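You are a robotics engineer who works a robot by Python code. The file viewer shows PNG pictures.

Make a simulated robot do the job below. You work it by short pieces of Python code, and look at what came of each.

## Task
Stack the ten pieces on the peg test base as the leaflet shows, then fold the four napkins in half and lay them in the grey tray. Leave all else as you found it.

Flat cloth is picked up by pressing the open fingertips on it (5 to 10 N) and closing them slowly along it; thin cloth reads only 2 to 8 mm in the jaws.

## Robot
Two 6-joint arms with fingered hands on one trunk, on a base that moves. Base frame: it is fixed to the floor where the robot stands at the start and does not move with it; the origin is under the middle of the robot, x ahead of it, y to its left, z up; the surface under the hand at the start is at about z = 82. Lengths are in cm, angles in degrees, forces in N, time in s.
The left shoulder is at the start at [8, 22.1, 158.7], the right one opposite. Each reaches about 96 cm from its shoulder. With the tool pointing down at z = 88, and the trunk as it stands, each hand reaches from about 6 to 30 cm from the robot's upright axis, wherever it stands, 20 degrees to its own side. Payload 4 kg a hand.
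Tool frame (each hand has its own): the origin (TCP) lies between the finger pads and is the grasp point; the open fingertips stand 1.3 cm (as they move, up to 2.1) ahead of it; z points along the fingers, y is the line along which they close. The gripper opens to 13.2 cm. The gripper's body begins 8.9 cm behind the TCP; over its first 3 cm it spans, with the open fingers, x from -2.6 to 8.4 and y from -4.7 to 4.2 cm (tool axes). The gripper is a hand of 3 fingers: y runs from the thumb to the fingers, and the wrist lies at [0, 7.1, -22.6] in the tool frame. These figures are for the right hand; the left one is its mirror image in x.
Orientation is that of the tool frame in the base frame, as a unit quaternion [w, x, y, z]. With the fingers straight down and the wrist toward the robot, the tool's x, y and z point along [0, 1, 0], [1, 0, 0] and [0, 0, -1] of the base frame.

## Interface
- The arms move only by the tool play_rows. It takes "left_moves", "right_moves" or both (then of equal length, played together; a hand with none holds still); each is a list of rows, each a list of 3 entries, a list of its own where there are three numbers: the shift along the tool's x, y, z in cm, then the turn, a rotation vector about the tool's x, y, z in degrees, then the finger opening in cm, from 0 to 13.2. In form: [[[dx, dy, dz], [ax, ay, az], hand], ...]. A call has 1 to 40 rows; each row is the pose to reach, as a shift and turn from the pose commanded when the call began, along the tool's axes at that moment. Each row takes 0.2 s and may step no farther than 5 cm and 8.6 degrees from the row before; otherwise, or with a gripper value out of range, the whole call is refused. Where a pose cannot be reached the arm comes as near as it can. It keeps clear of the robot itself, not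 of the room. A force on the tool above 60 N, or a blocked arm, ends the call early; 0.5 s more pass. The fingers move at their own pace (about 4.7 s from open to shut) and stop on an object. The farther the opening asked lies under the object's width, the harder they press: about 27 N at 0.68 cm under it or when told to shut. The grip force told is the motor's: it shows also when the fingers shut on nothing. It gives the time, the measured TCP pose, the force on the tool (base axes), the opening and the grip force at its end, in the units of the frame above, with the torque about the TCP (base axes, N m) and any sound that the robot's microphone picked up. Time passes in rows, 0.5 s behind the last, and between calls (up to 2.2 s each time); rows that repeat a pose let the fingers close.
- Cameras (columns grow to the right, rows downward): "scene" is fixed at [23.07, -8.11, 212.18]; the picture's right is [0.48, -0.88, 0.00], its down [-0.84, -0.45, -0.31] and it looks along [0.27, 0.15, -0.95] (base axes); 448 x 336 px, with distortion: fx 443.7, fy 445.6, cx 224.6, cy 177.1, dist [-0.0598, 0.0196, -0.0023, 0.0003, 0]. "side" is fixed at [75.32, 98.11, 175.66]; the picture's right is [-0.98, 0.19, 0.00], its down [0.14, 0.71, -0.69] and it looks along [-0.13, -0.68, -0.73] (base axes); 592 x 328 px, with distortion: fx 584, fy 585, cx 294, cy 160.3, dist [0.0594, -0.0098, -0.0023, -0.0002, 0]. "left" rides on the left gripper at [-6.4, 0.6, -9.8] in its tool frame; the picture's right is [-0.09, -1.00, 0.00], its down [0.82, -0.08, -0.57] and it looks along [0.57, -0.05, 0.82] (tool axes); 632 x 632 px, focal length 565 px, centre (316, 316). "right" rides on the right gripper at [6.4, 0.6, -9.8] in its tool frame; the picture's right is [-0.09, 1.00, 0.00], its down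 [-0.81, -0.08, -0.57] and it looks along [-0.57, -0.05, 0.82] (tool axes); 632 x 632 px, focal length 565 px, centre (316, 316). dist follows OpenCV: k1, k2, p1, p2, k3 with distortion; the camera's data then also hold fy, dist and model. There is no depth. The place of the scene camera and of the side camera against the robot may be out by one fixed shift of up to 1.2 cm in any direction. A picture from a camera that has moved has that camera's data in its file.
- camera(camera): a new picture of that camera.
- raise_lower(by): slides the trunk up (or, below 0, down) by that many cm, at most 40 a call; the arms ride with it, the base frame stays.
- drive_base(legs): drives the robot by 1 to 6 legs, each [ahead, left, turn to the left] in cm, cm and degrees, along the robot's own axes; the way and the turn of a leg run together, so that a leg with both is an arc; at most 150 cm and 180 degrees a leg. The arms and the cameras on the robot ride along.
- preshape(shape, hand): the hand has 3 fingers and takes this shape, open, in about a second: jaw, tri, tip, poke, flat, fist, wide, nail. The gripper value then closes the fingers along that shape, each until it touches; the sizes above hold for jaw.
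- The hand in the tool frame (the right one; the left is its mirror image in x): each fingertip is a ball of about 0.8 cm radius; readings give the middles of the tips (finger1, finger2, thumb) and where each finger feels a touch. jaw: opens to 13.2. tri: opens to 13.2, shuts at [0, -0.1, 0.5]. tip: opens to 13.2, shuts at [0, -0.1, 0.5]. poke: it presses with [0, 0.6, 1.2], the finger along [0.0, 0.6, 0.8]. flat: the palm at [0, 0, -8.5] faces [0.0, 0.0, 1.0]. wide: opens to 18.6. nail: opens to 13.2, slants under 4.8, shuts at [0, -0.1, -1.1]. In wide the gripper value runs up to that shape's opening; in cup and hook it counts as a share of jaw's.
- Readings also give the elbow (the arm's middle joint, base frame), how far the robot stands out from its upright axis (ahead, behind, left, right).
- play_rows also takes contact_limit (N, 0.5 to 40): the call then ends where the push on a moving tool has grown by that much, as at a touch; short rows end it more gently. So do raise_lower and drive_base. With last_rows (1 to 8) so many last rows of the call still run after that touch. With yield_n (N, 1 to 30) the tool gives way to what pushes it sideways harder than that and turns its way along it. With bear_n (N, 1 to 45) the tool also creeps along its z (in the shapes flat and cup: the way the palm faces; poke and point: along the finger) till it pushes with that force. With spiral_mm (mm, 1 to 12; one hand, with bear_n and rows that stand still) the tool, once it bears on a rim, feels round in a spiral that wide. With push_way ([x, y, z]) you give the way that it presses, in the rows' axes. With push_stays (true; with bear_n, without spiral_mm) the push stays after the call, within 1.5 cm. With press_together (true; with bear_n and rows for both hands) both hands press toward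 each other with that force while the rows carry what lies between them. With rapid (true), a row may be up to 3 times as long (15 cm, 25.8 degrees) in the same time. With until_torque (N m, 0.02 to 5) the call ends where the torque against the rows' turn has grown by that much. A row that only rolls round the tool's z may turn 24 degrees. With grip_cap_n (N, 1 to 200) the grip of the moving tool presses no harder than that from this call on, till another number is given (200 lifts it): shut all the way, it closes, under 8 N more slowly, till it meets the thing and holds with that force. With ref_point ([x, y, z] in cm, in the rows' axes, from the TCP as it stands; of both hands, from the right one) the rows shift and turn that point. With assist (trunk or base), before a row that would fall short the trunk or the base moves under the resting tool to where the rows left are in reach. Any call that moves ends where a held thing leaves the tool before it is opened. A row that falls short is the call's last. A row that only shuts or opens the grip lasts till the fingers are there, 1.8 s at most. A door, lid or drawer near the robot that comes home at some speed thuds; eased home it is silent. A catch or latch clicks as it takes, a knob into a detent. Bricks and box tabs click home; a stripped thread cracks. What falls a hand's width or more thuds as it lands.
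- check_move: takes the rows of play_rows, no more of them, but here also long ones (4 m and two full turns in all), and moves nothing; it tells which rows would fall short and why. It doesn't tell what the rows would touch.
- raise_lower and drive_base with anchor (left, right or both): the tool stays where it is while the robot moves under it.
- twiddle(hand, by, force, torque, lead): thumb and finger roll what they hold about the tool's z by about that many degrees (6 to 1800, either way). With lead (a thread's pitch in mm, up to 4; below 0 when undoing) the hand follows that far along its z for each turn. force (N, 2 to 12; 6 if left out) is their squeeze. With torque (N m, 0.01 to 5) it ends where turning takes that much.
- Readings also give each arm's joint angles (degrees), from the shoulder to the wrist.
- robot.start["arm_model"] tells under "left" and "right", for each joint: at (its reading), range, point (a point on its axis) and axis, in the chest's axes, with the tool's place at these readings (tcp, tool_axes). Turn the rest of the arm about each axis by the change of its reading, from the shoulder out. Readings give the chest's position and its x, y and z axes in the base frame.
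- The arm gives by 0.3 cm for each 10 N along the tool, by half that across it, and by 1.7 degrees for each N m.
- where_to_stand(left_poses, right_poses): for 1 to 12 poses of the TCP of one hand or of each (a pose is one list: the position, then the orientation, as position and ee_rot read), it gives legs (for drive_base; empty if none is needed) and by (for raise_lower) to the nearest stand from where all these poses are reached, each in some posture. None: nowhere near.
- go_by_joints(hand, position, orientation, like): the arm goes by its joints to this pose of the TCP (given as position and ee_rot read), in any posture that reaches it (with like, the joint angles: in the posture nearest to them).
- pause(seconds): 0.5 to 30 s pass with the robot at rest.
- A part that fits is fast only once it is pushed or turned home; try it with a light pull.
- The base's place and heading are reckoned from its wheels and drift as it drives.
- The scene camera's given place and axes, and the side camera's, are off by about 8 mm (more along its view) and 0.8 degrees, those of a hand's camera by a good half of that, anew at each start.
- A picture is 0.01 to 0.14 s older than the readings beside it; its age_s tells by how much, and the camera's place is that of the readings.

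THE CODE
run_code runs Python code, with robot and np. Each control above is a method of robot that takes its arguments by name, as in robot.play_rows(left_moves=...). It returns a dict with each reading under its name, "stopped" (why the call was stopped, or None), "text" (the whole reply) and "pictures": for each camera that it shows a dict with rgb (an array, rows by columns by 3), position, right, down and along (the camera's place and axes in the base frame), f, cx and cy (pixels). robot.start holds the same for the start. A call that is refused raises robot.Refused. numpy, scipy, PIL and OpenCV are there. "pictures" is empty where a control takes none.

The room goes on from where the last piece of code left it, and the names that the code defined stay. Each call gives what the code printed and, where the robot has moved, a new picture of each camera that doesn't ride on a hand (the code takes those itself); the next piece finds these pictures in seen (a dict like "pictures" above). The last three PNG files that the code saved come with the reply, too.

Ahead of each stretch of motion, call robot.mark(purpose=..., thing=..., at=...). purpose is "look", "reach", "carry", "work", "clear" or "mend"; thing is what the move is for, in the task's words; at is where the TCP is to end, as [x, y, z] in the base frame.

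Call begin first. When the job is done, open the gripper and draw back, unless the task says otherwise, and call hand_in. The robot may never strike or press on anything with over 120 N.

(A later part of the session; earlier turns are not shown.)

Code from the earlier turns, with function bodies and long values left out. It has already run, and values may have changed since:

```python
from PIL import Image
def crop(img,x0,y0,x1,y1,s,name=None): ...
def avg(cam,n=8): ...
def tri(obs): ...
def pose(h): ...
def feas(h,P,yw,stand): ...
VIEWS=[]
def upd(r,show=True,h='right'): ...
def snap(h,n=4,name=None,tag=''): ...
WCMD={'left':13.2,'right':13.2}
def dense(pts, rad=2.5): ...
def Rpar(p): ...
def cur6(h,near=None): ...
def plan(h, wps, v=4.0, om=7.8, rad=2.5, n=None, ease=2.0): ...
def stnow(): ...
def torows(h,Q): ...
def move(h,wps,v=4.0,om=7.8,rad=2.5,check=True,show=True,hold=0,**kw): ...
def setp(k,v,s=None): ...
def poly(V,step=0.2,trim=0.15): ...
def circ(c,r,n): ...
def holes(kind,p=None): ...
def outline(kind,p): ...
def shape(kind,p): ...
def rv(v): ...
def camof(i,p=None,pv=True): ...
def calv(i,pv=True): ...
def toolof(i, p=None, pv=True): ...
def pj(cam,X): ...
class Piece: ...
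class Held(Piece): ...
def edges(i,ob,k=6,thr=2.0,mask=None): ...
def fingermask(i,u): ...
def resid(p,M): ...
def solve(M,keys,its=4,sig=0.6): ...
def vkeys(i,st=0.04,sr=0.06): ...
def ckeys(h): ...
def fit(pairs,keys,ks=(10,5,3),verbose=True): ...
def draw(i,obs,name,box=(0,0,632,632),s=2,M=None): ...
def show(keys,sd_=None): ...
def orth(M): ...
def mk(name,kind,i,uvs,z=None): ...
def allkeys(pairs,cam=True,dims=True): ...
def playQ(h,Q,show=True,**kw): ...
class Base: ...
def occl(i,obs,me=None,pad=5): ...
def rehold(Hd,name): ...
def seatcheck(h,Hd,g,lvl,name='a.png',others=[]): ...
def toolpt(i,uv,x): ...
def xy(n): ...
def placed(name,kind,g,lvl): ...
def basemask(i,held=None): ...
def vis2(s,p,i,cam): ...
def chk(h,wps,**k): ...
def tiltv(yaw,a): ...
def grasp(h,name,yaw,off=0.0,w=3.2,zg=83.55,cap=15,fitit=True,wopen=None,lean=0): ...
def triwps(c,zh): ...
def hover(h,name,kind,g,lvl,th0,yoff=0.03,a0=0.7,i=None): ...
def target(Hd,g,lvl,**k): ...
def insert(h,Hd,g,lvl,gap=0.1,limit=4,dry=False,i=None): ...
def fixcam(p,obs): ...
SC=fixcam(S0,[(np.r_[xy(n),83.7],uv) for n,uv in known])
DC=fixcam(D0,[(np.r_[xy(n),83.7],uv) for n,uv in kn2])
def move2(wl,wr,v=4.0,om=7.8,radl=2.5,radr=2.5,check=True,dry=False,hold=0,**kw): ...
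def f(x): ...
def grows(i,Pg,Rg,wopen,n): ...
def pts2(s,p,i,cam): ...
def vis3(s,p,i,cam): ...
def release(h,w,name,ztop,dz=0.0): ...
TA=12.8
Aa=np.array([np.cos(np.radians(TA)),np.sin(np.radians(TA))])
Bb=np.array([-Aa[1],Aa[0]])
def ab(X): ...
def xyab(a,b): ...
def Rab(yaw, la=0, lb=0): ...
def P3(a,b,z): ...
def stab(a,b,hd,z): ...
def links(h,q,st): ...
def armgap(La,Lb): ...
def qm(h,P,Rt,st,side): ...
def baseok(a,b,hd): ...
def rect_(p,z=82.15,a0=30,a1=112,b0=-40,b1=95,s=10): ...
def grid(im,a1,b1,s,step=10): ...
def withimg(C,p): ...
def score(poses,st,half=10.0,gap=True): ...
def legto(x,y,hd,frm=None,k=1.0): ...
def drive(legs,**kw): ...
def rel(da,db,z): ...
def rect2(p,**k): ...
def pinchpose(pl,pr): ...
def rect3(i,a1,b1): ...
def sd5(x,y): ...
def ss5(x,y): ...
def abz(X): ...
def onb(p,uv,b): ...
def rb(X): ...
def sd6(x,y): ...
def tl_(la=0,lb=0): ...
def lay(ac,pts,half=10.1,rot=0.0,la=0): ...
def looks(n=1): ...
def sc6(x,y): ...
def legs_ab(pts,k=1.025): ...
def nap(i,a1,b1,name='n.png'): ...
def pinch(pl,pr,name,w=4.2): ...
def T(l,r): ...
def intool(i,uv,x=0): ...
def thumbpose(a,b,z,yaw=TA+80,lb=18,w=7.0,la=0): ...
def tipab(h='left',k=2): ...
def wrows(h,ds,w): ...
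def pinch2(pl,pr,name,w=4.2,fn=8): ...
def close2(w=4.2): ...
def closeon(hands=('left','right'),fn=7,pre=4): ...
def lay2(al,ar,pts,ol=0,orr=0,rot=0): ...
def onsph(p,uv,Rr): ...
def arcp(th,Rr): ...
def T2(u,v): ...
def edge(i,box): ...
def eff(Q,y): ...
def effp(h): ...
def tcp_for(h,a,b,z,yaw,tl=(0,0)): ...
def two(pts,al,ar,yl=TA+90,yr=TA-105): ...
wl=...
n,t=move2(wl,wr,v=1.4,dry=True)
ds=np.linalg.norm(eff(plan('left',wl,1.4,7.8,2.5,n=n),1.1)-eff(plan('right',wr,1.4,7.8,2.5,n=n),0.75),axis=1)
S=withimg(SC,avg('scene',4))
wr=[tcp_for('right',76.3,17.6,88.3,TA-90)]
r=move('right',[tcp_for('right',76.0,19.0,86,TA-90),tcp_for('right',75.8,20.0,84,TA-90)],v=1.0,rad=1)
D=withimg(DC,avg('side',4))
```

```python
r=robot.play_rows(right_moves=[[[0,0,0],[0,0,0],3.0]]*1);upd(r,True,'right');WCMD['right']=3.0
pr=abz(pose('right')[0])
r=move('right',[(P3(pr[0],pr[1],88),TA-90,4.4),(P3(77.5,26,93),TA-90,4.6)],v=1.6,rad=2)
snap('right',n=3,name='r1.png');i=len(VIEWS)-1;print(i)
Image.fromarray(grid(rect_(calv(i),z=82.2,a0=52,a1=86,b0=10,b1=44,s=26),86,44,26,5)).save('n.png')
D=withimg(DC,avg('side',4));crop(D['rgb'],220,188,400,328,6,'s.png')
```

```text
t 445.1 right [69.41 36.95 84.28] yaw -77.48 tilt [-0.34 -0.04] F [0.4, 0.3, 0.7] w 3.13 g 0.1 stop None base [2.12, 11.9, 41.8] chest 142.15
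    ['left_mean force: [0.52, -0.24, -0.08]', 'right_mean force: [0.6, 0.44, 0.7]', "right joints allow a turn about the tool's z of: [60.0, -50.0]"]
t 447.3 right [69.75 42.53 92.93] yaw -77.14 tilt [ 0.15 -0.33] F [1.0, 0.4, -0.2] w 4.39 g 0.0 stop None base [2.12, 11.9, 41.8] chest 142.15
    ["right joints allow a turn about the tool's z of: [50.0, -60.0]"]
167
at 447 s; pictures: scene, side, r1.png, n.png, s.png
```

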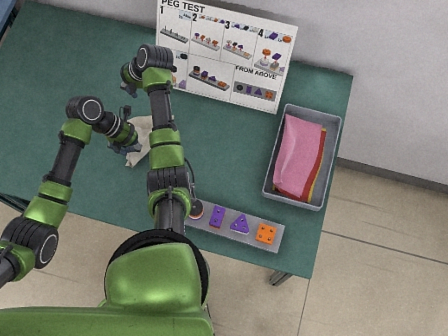

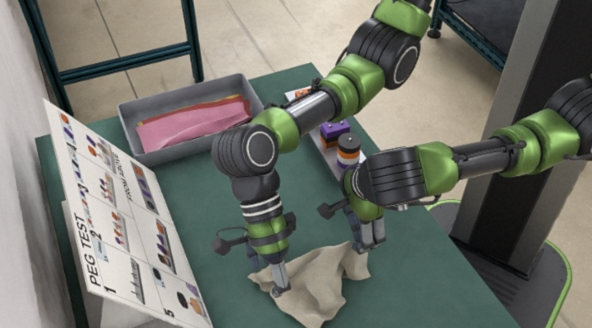

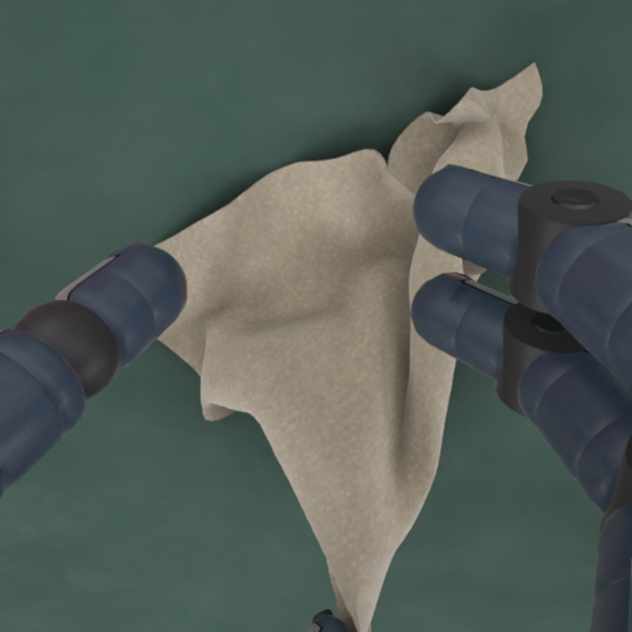

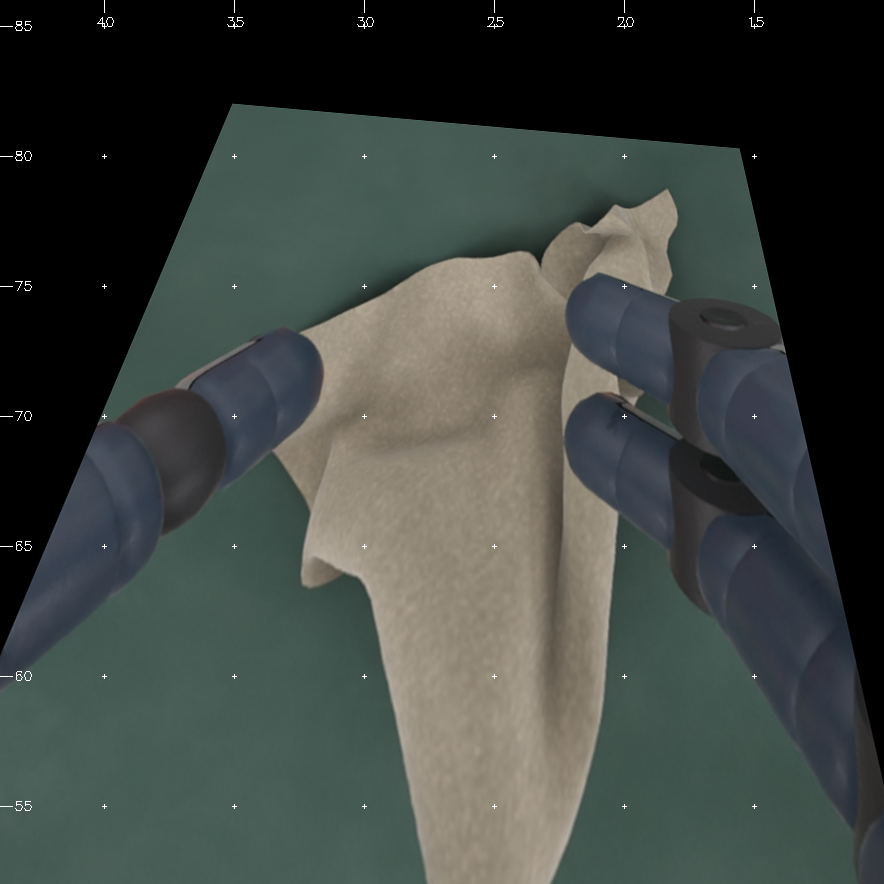

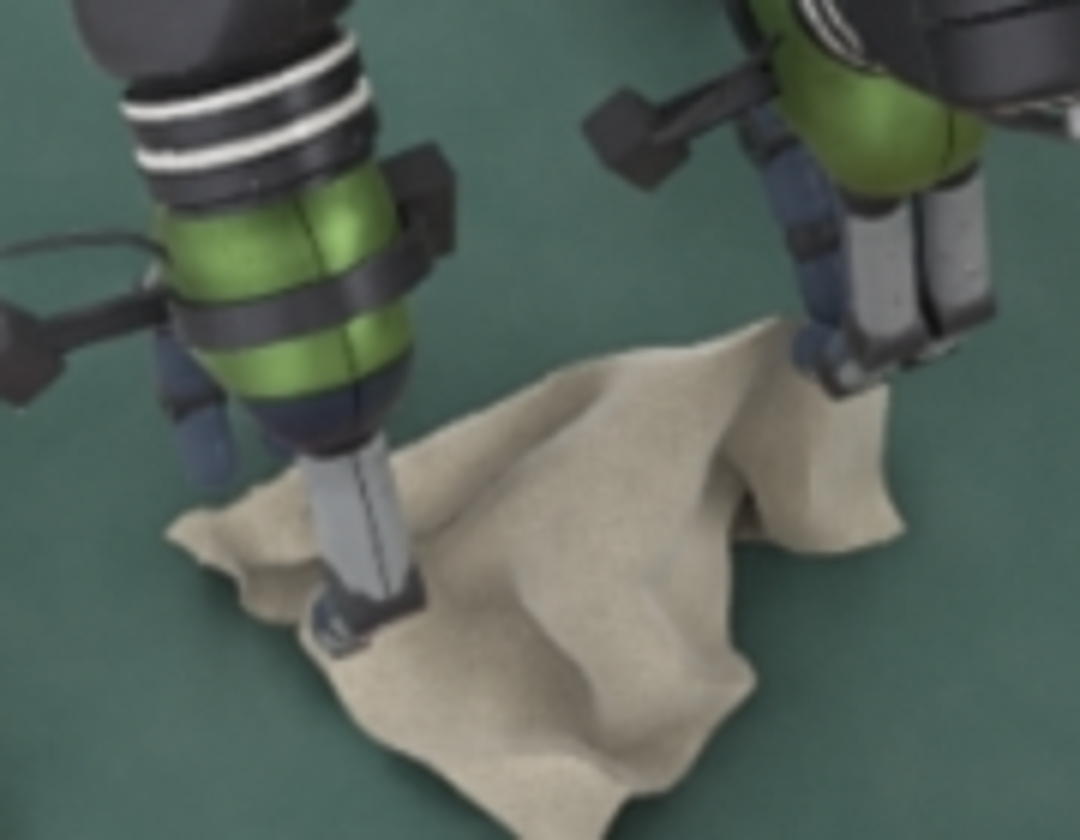

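```python
def fingpose(a,b,z,yaw=TA-90,lb=14,w=4.4):
    Rt=Rpar(np.r_[0,0,0,yaw,tl_(0,lb),w]);return (P3(a,b,z)-Rt@np.array([0,w/2+0.85,0.5]),yaw,w,tl_(0,lb))
robot.mark(purpose='mend',thing='beige napkin: smooth its far edge',at=fingpose(73.9,13.3,83)[0].tolist())
r=move('right',[fingpose(76.3,19.1,86.5),fingpose(76.3,19.1,83.25)],v=1.8,rad=1.5)
print([tipab('right',k) for k in range(3)])
snap('right',n=1,name='r0.png')
P,Rt=pose('right');pw=(Rt.T@np.array([0,0,-1.])).tolist()
fs=[0]*4+list(np.r_[0.04,np.linspace(0.12,1,10)])
r=robot.play_rows(right_moves=wrows('right',[(-2.2*f,-5.8*f,0) for f in fs],4.4),bear_n=2.5,push_way=pw);upd(r,True,'left');upd(r,True,'right')
print([tipab('right',k) for k in range(3)])
snap('right',n=1,name='r1.png')
D=withimg(DC,avg('side',4));crop(D['rgb'],220,188,400,328,6,'s.png')
```

```text
t 449.4 right [69.54 38.32 84.52] yaw -77.07 tilt [-3.39 13.69] F [0.8, 0.4, 1.2] w 4.39 g 0.1 stop None base [2.12, 11.9, 41.8] chest 142.15
    ["right joints allow a turn about the tool's z of: [60.0, -50.0]"]
[array([77.42, 19.03, 83.17]), array([75.11, 19.19, 83.19]), array([76.27, 25.14, 84.99])]
t 452.9 left [53.   37.69 92.12] yaw 102.86 tilt [0.1  0.13] F [0.5, -0.4, 0.0] w 0.32 g 18.0 stop None base [2.13, 11.9, 41.8] chest 142.15
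    ["right joints allow a turn about the tool's z of: [60.0, -280.0]"]
t 452.9 right [68.65 32.16 84.18] yaw -77.07 tilt [-3.39 13.69] F [1.1, 1.1, 1.0] w 4.43 g 0.1 stop None base [2.13, 11.9, 41.8] chest 142.15
    ["right joints allow a turn about the tool's z of: [60.0, -280.0]"]
[array([75.27, 13.4 , 82.93]), array([72.87, 13.38, 82.85]), array([74.04, 19.33, 84.65])]
at 453 s; pictures: scene, side, r0.png, r1.png, s.png
```

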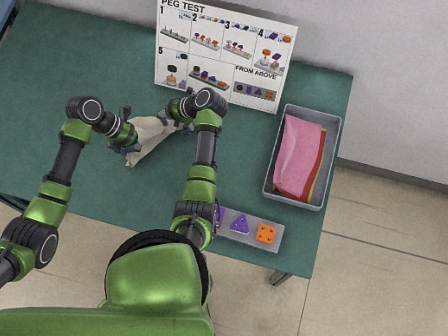

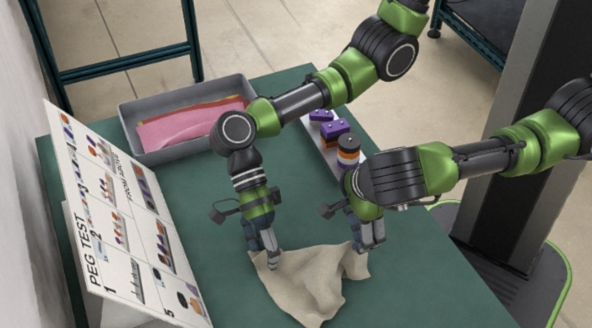

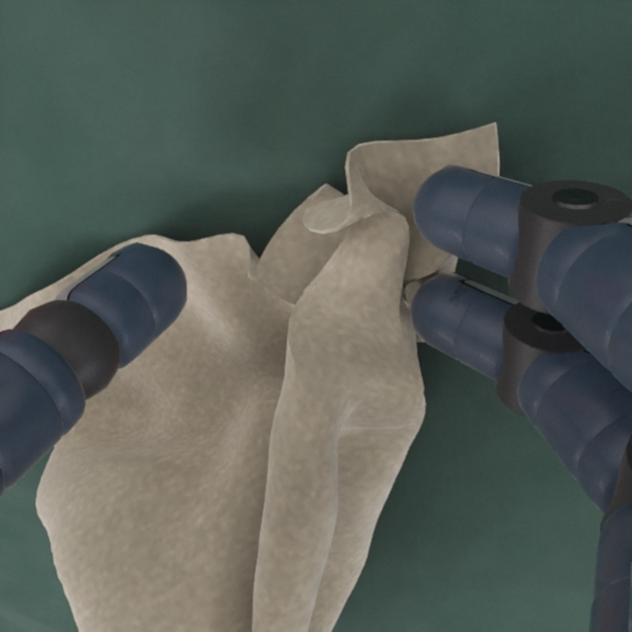

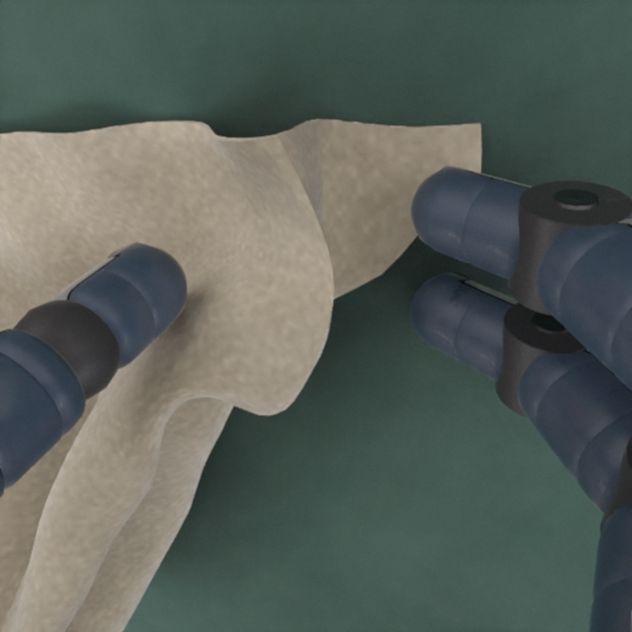

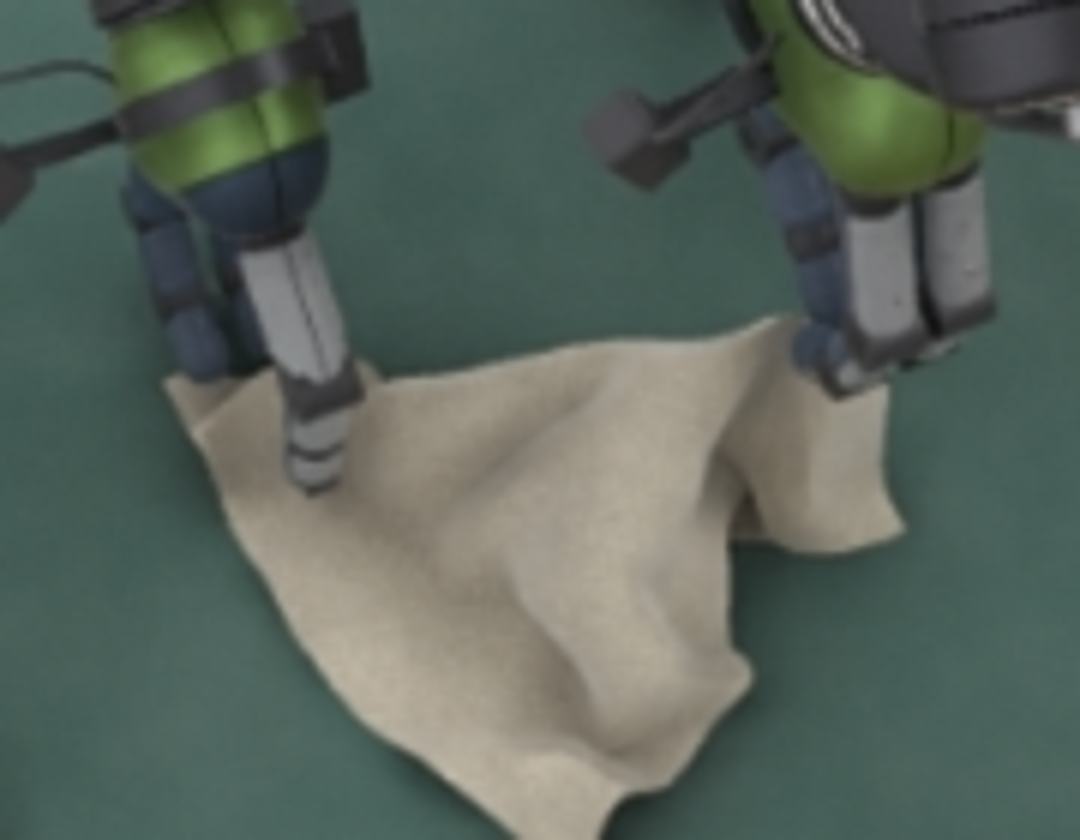

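```python
r=move('right',[fingpose(74.1,13.4,87),(P3(77,24,92),TA-90,6)],v=1.8,rad=2)
snap('right',n=3,name='r1.png');i=len(VIEWS)-1;print(i)
Image.fromarray(grid(rect_(calv(i),z=82.2,a0=52,a1=86,b0=7,b1=41,s=26),86,41,26,5)).save('n.png')
D=withimg(DC,avg('side',4));crop(D['rgb'],220,188,400,328,6,'s.png')
```

```text
t 455.7 right [69.83 40.47 91.94] yaw -77.37 tilt [0.34 0.04] F [1.0, -0.1, 0.3] w 5.9 g 0.1 stop None base [2.12, 11.9, 41.8] chest 142.15
    ["right joints allow a turn about the tool's z of: [50.0, -70.0]"]
170
at 456 s; pictures: scene, side, r1.png, n.png, s.png
```

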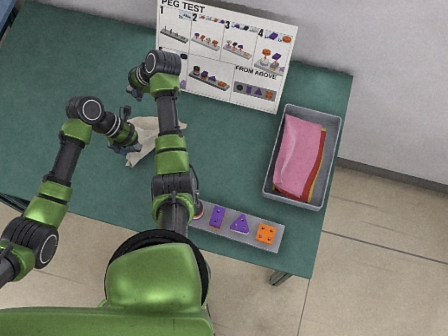

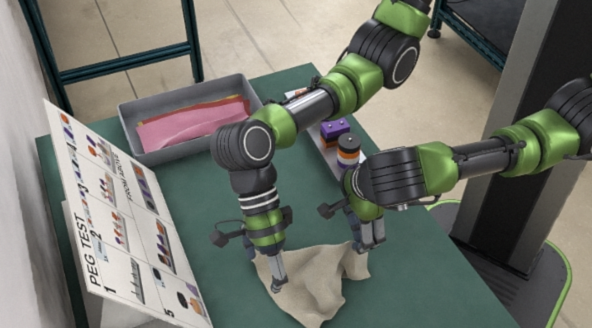

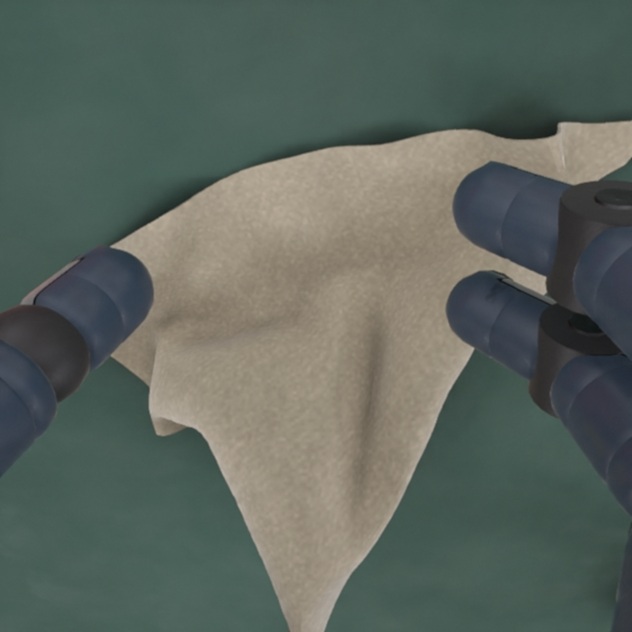

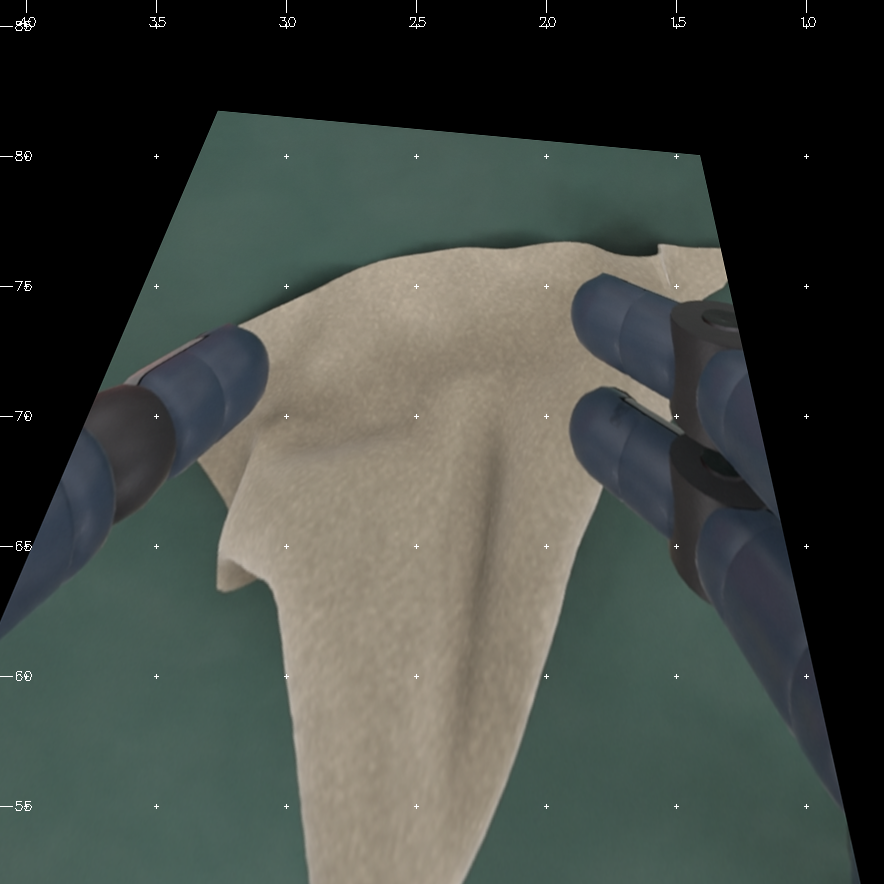

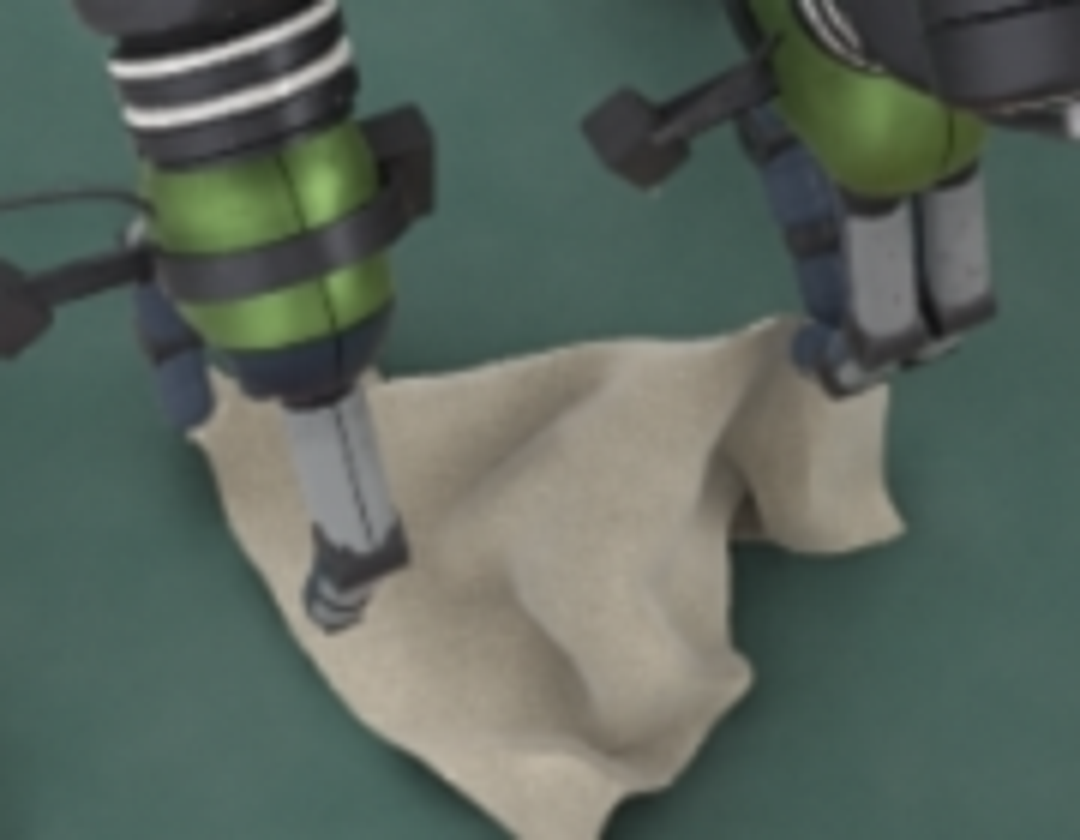

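```python
pr=(73.5,24.0);w=4.5;yr=TA-89
robot.mark(purpose='mend',thing='beige napkin: pinch the far end of the fold line again',at=P3(*pr,83.4).tolist())
print(robot.check_move(right_moves=torows('right',plan('right',[(P3(74.5,24,87),yr,w),(P3(*pr,82.9),yr,w)],2,7.8,2)))['text'].split('\n')[0])
r=move('right',[(P3(74.2,24,87),yr,w),(P3(*pr,83.8),yr,w)],v=1.8,rad=2)
snap('right',n=1,name='r0.png');i=len(VIEWS)-1;print([tipab('right',k) for k in range(3)])
Image.fromarray(grid(rect_(calv(i),z=82.2,a0=62,a1=80,b0=15,b1=33,s=40),80,33,40,5)).save('n.png')
S=withimg(SC,avg('scene',6));crop(S['rgb'],100,85,210,185,8,'s.png')
```

```text
every row is in reach
t 458.3 right [66.36 39.75 83.87] yaw -76.45 tilt [0.11 0.01] F [1.0, 0.6, 0.7] w 4.54 g 0.0 stop None base [2.12, 11.9, 41.8] chest 142.15
    ["right joints allow a turn about the tool's z of: [50.0, -60.0]"]
[array([74.75, 20.94, 83.39]), array([72.43, 21.03, 83.41]), array([73.44, 27.11, 83.52])]
at 458 s; pictures: scene, side, r0.png, n.png, s.png
```

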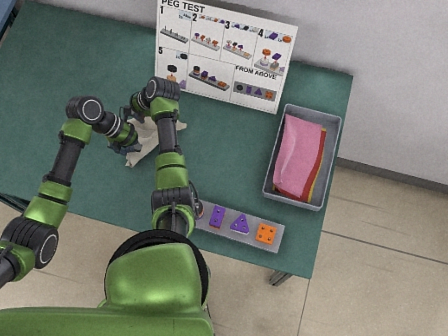

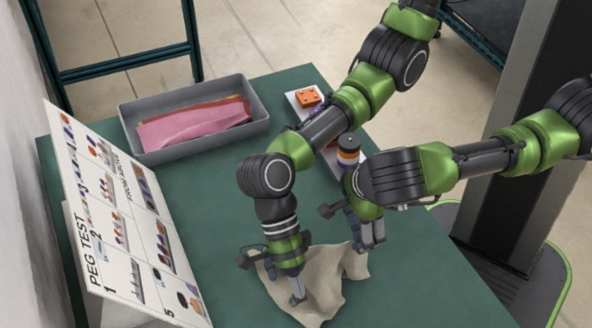

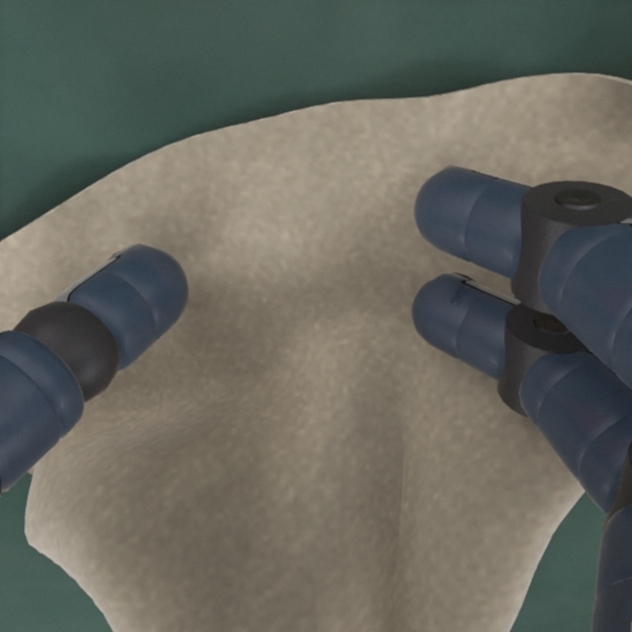

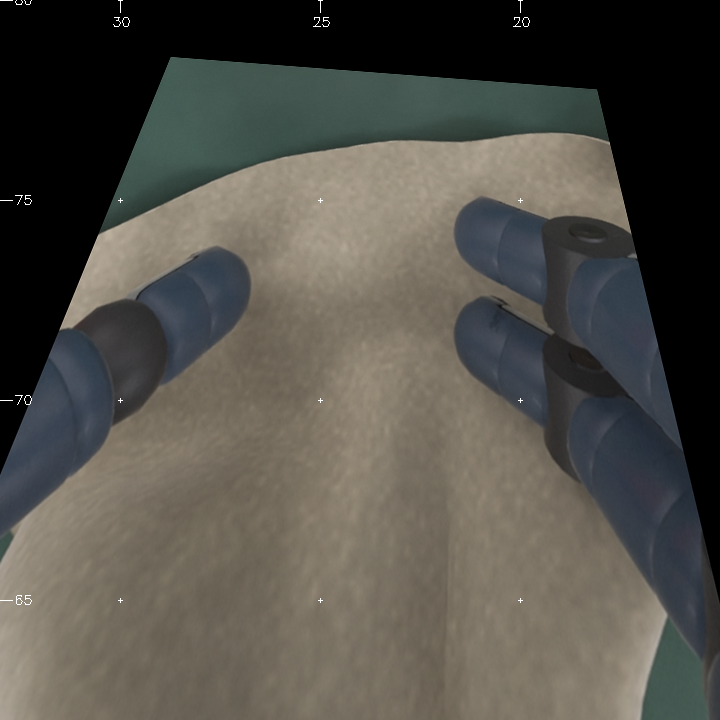

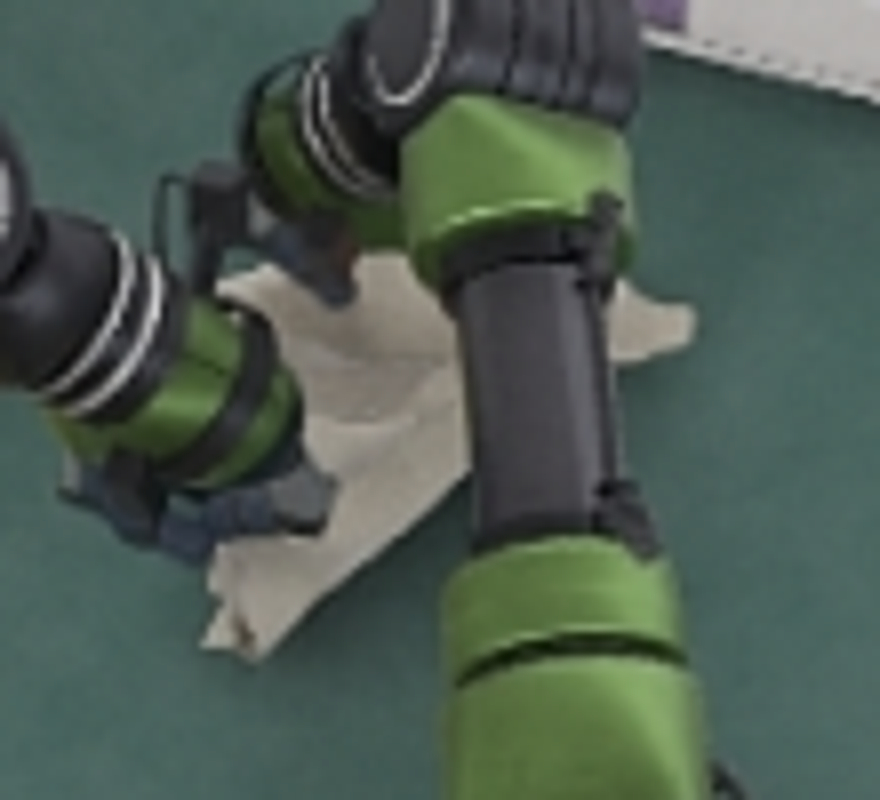

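```python
rows=[[[0,0,0],[0,0,0],w]]*5+[[[0,0,0],[0,0,0],0]]*6
r=robot.play_rows(right_moves=rows,bear_n=6.5,grip_cap_n=22);upd(r,True,'left');upd(r,True,'right');WCMD['right']=0
print(r['right_fingertips'],abz(effp('left')),abz(effp('right')),np.linalg.norm(effp('left')-effp('right')))
snap('right',n=2,name='r1.png')
```

```text
t 463.5 left [52.96 37.71 92.13] yaw 102.86 tilt [0.1  0.13] F [-0.7, 0.2, -0.5] w 0.32 g 17.8 stop None base [2.12, 11.91, 41.8] chest 142.15
    ['left_mean force: [0.03, 0.05, -0.53]', 'right_mean force: [0.45, 0.4, 5.69]', "right joints allow a turn about the tool's z of: [50.0, -60.0]"]
t 463.5 right [66.41 39.86 83.31] yaw -76.45 tilt [0.1  0.13] F [1.3, 1.4, 7.7] w 0.9 g 22.1 stop None base [2.12, 11.91, 41.8] chest 142.15
    ['left_mean force: [0.03, 0.05, -0.53]', 'right_mean force: [0.45, 0.4, 5.69]', "right joints allow a turn about the tool's z of: [50.0, -60.0]"]
[[1.21, 0.82, 0.09], [-1.22, 0.0, 0.37], [0.01, -1.02, 0.22]] [60.  26.1 92. ] [73.6 24.5 83.1] 16.315636409501266
at 463 s; pictures: scene, side, r1.png
```

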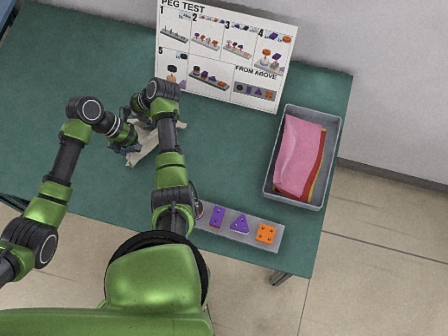

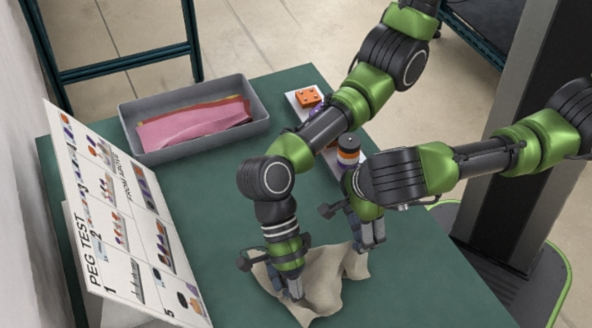

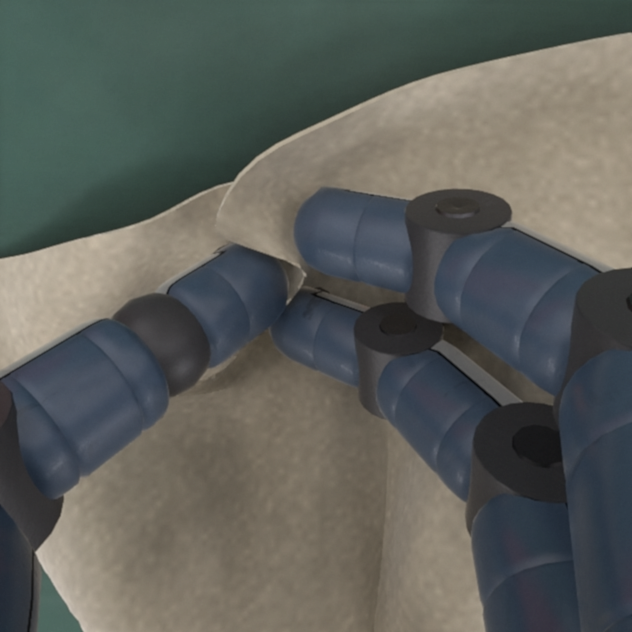

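```python
robot.mark(purpose='work',thing='beige napkin: lift by its midline so that it folds in half',at=P3(75.3,24,102.5).tolist())
wl=[tcp_for('left',59.2,25.7,96.5,TA+90),tcp_for('left',58.3,24.5,102.3,TA+90)]
wr=[tcp_for('right',74.1,24.5,92,TA-89),tcp_for('right',75.4,24.5,102.3,TA-90)]
n,t=move2(wl,wr,v=1.3,dry=True);print(n,t.split('\n')[0])
ds=np.linalg.norm(eff(plan('left',wl,1.3,7.8,2.5,n=n),1.1)-eff(plan('right',wr,1.3,7.8,2.5,n=n),-0.3),axis=1);print(np.round(ds,1));assert ds.max()<17.3
r=move2(wl,wr,v=1.3)
print(r['left_fingertips'],r['right_fingertips'])
snap('left',n=1,name='l1.png');snap('right',n=1,name='r1.png');print(len(VIEWS)-1)
S=withimg(SC,avg('scene',4));D=withimg(DC,avg('side',6))
Image.fromarray(np.hstack([np.array(crop(S['rgb'],80,60,190,180,7)),np.array(crop(D['rgb'],230,170,390,290,7))])).save('s.png')
```

```text
17 every row is in reach
[16.2 15.9 15.6 15.4 15.3 15.3 15.4 15.6 15.9 16.1 16.3 16.5 16.6 16.8 16.9 17.  17.1]
t 467.3 left [ 51.7   35.74 102.46] yaw 102.63 tilt [-0.34 -0.04] F [-0.6, 0.2, -0.7] w 0.32 g 17.9 stop None base [2.12, 11.9, 41.8] chest 142.14
    ["left joints allow a turn about the tool's z of: [10.0, -70.0]", "right joints allow a turn about the tool's z of: [50.0, -30.0]"]
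t 467.3 right [ 68.1   40.22 102.16] yaw -77.14 tilt [-0.24  0.09] F [0.9, 0.4, 0.2] w 0.54 g 22.2 stop None base [2.12, 11.9, 41.8] chest 142.14
    ["left joints allow a turn about the tool's z of: [10.0, -70.0]", "right joints allow a turn about the tool's z of: [50.0, -30.0]"]
[[-1.2, 1.65, 0.43], [1.14, 1.57, 0.41], [0.03, 0.61, -0.06]] [[1.2, 0.74, -0.01], [-1.18, 0.23, 0.58], [0.0, -0.79, 0.13]]
174
at 468 s; pictures: scene, side, l1.png, r1.png, s.png
```

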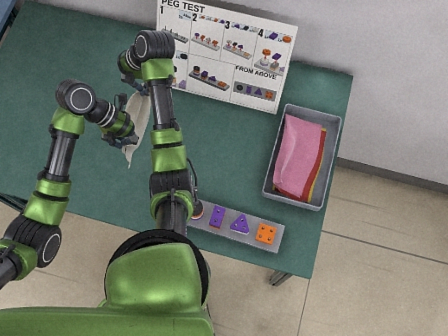

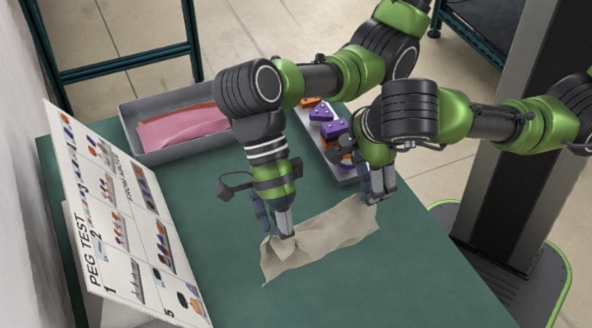

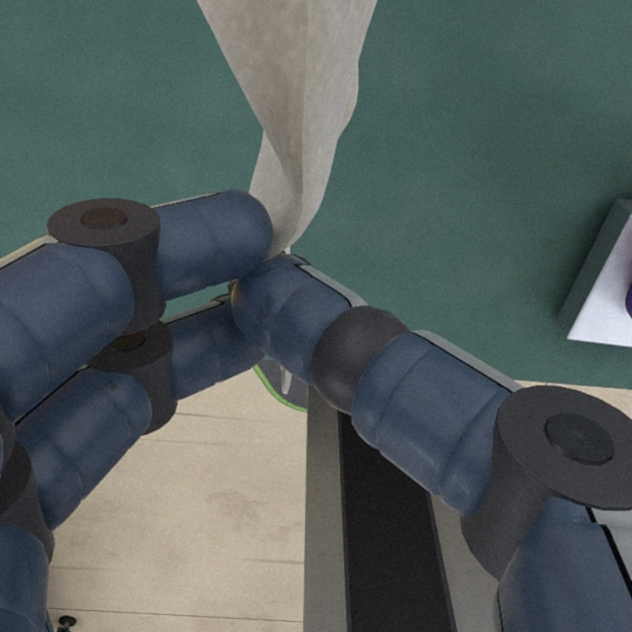

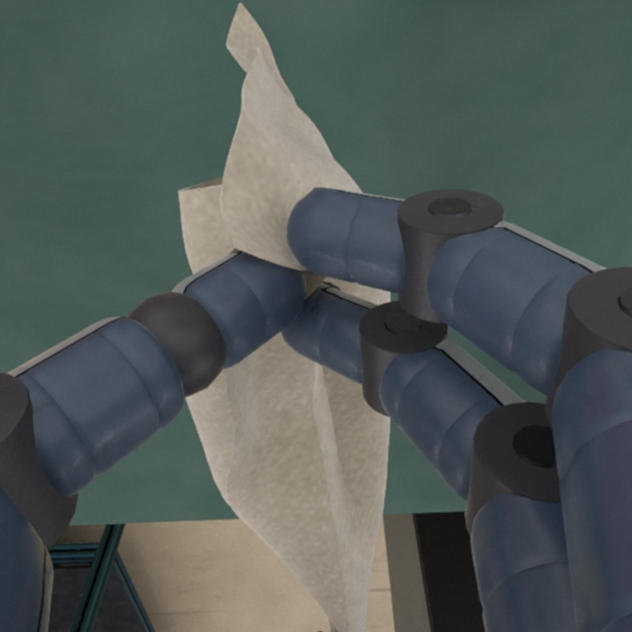

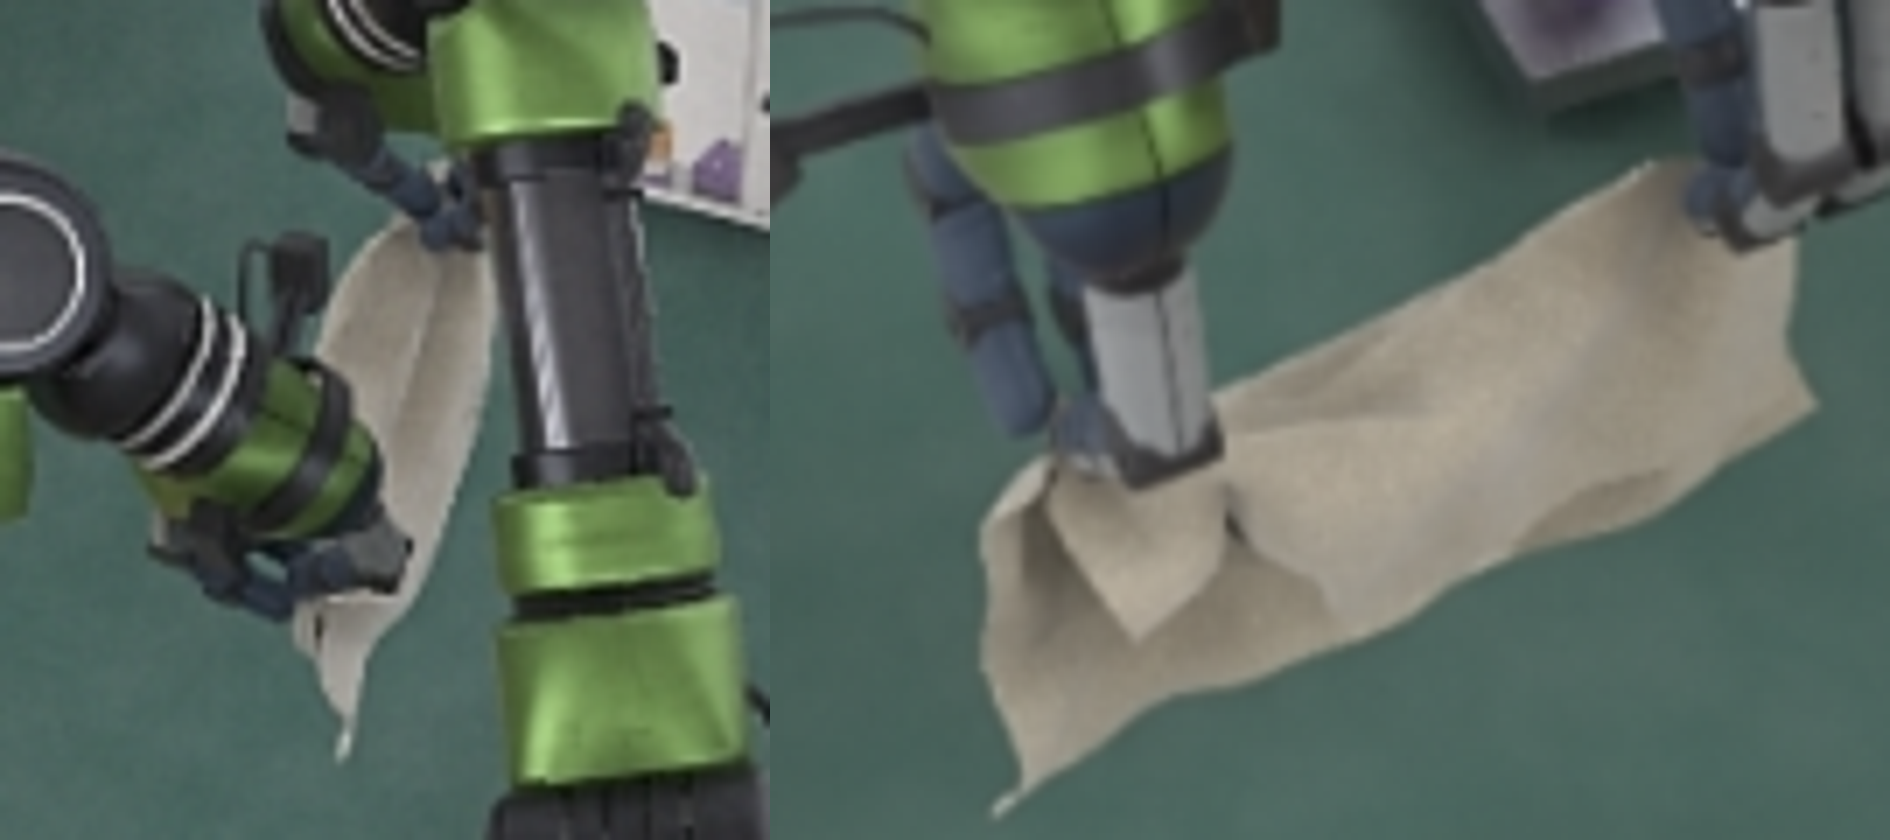

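```python
R_=calv(174);L_=calv(173)
D=withimg(DC,avg('side',24));S=withimg(SC,avg('scene',12))
def sd(x,y): return (230+(x-770)/7,170+y/7)
# offset odo-true from the two pinches
OFF2=np.r_[0.6*Aa-2.8*Bb,0];D2=dict(D);D2['position']=D['position']+OFF2;S2=dict(S);S2['position']=S['position']+OFF2
print('pinches',abz(effp('left')),abz(effp('right')))
for nm,u,v in [('right corner',(241,3),sd(995,815)),('left corner',(178,190),sd(1135,640)),('crest',(222,205),sd(1050,462))]:
    X,e=tri([(R_,u),(D2,v)]);print(nm,abz(X),np.round(e,2),np.linalg.norm(X-effp('right')))
a=np.array(crop(D['rgb'],250,185,390,295,12)).astype(float);Image.fromarray(np.clip((a-70)*2.0,0,255).astype(np.uint8)).save('d.png')
a=np.array(crop(VIEWS[174]['rgb'],150,0,430,632,2)).astype(float);Image.fromarray(np.clip((a-60)*1.7,0,255).astype(np.uint8)).save('c.png')
```

```text
pinches [ 58.3  24.5 102.3] [ 75.3  24.3 102. ]
right corner [78.7 26.  90.8] [0.38 0.38] 11.768373167111648
left corner [75.4 27.3 97.8] [0.31 0.31] 5.183365160045797
crest [ 76.6  25.2 102.3] [0.52 0.52] 1.6711493465607643
at 468 s; pictures: d.png, c.png
```

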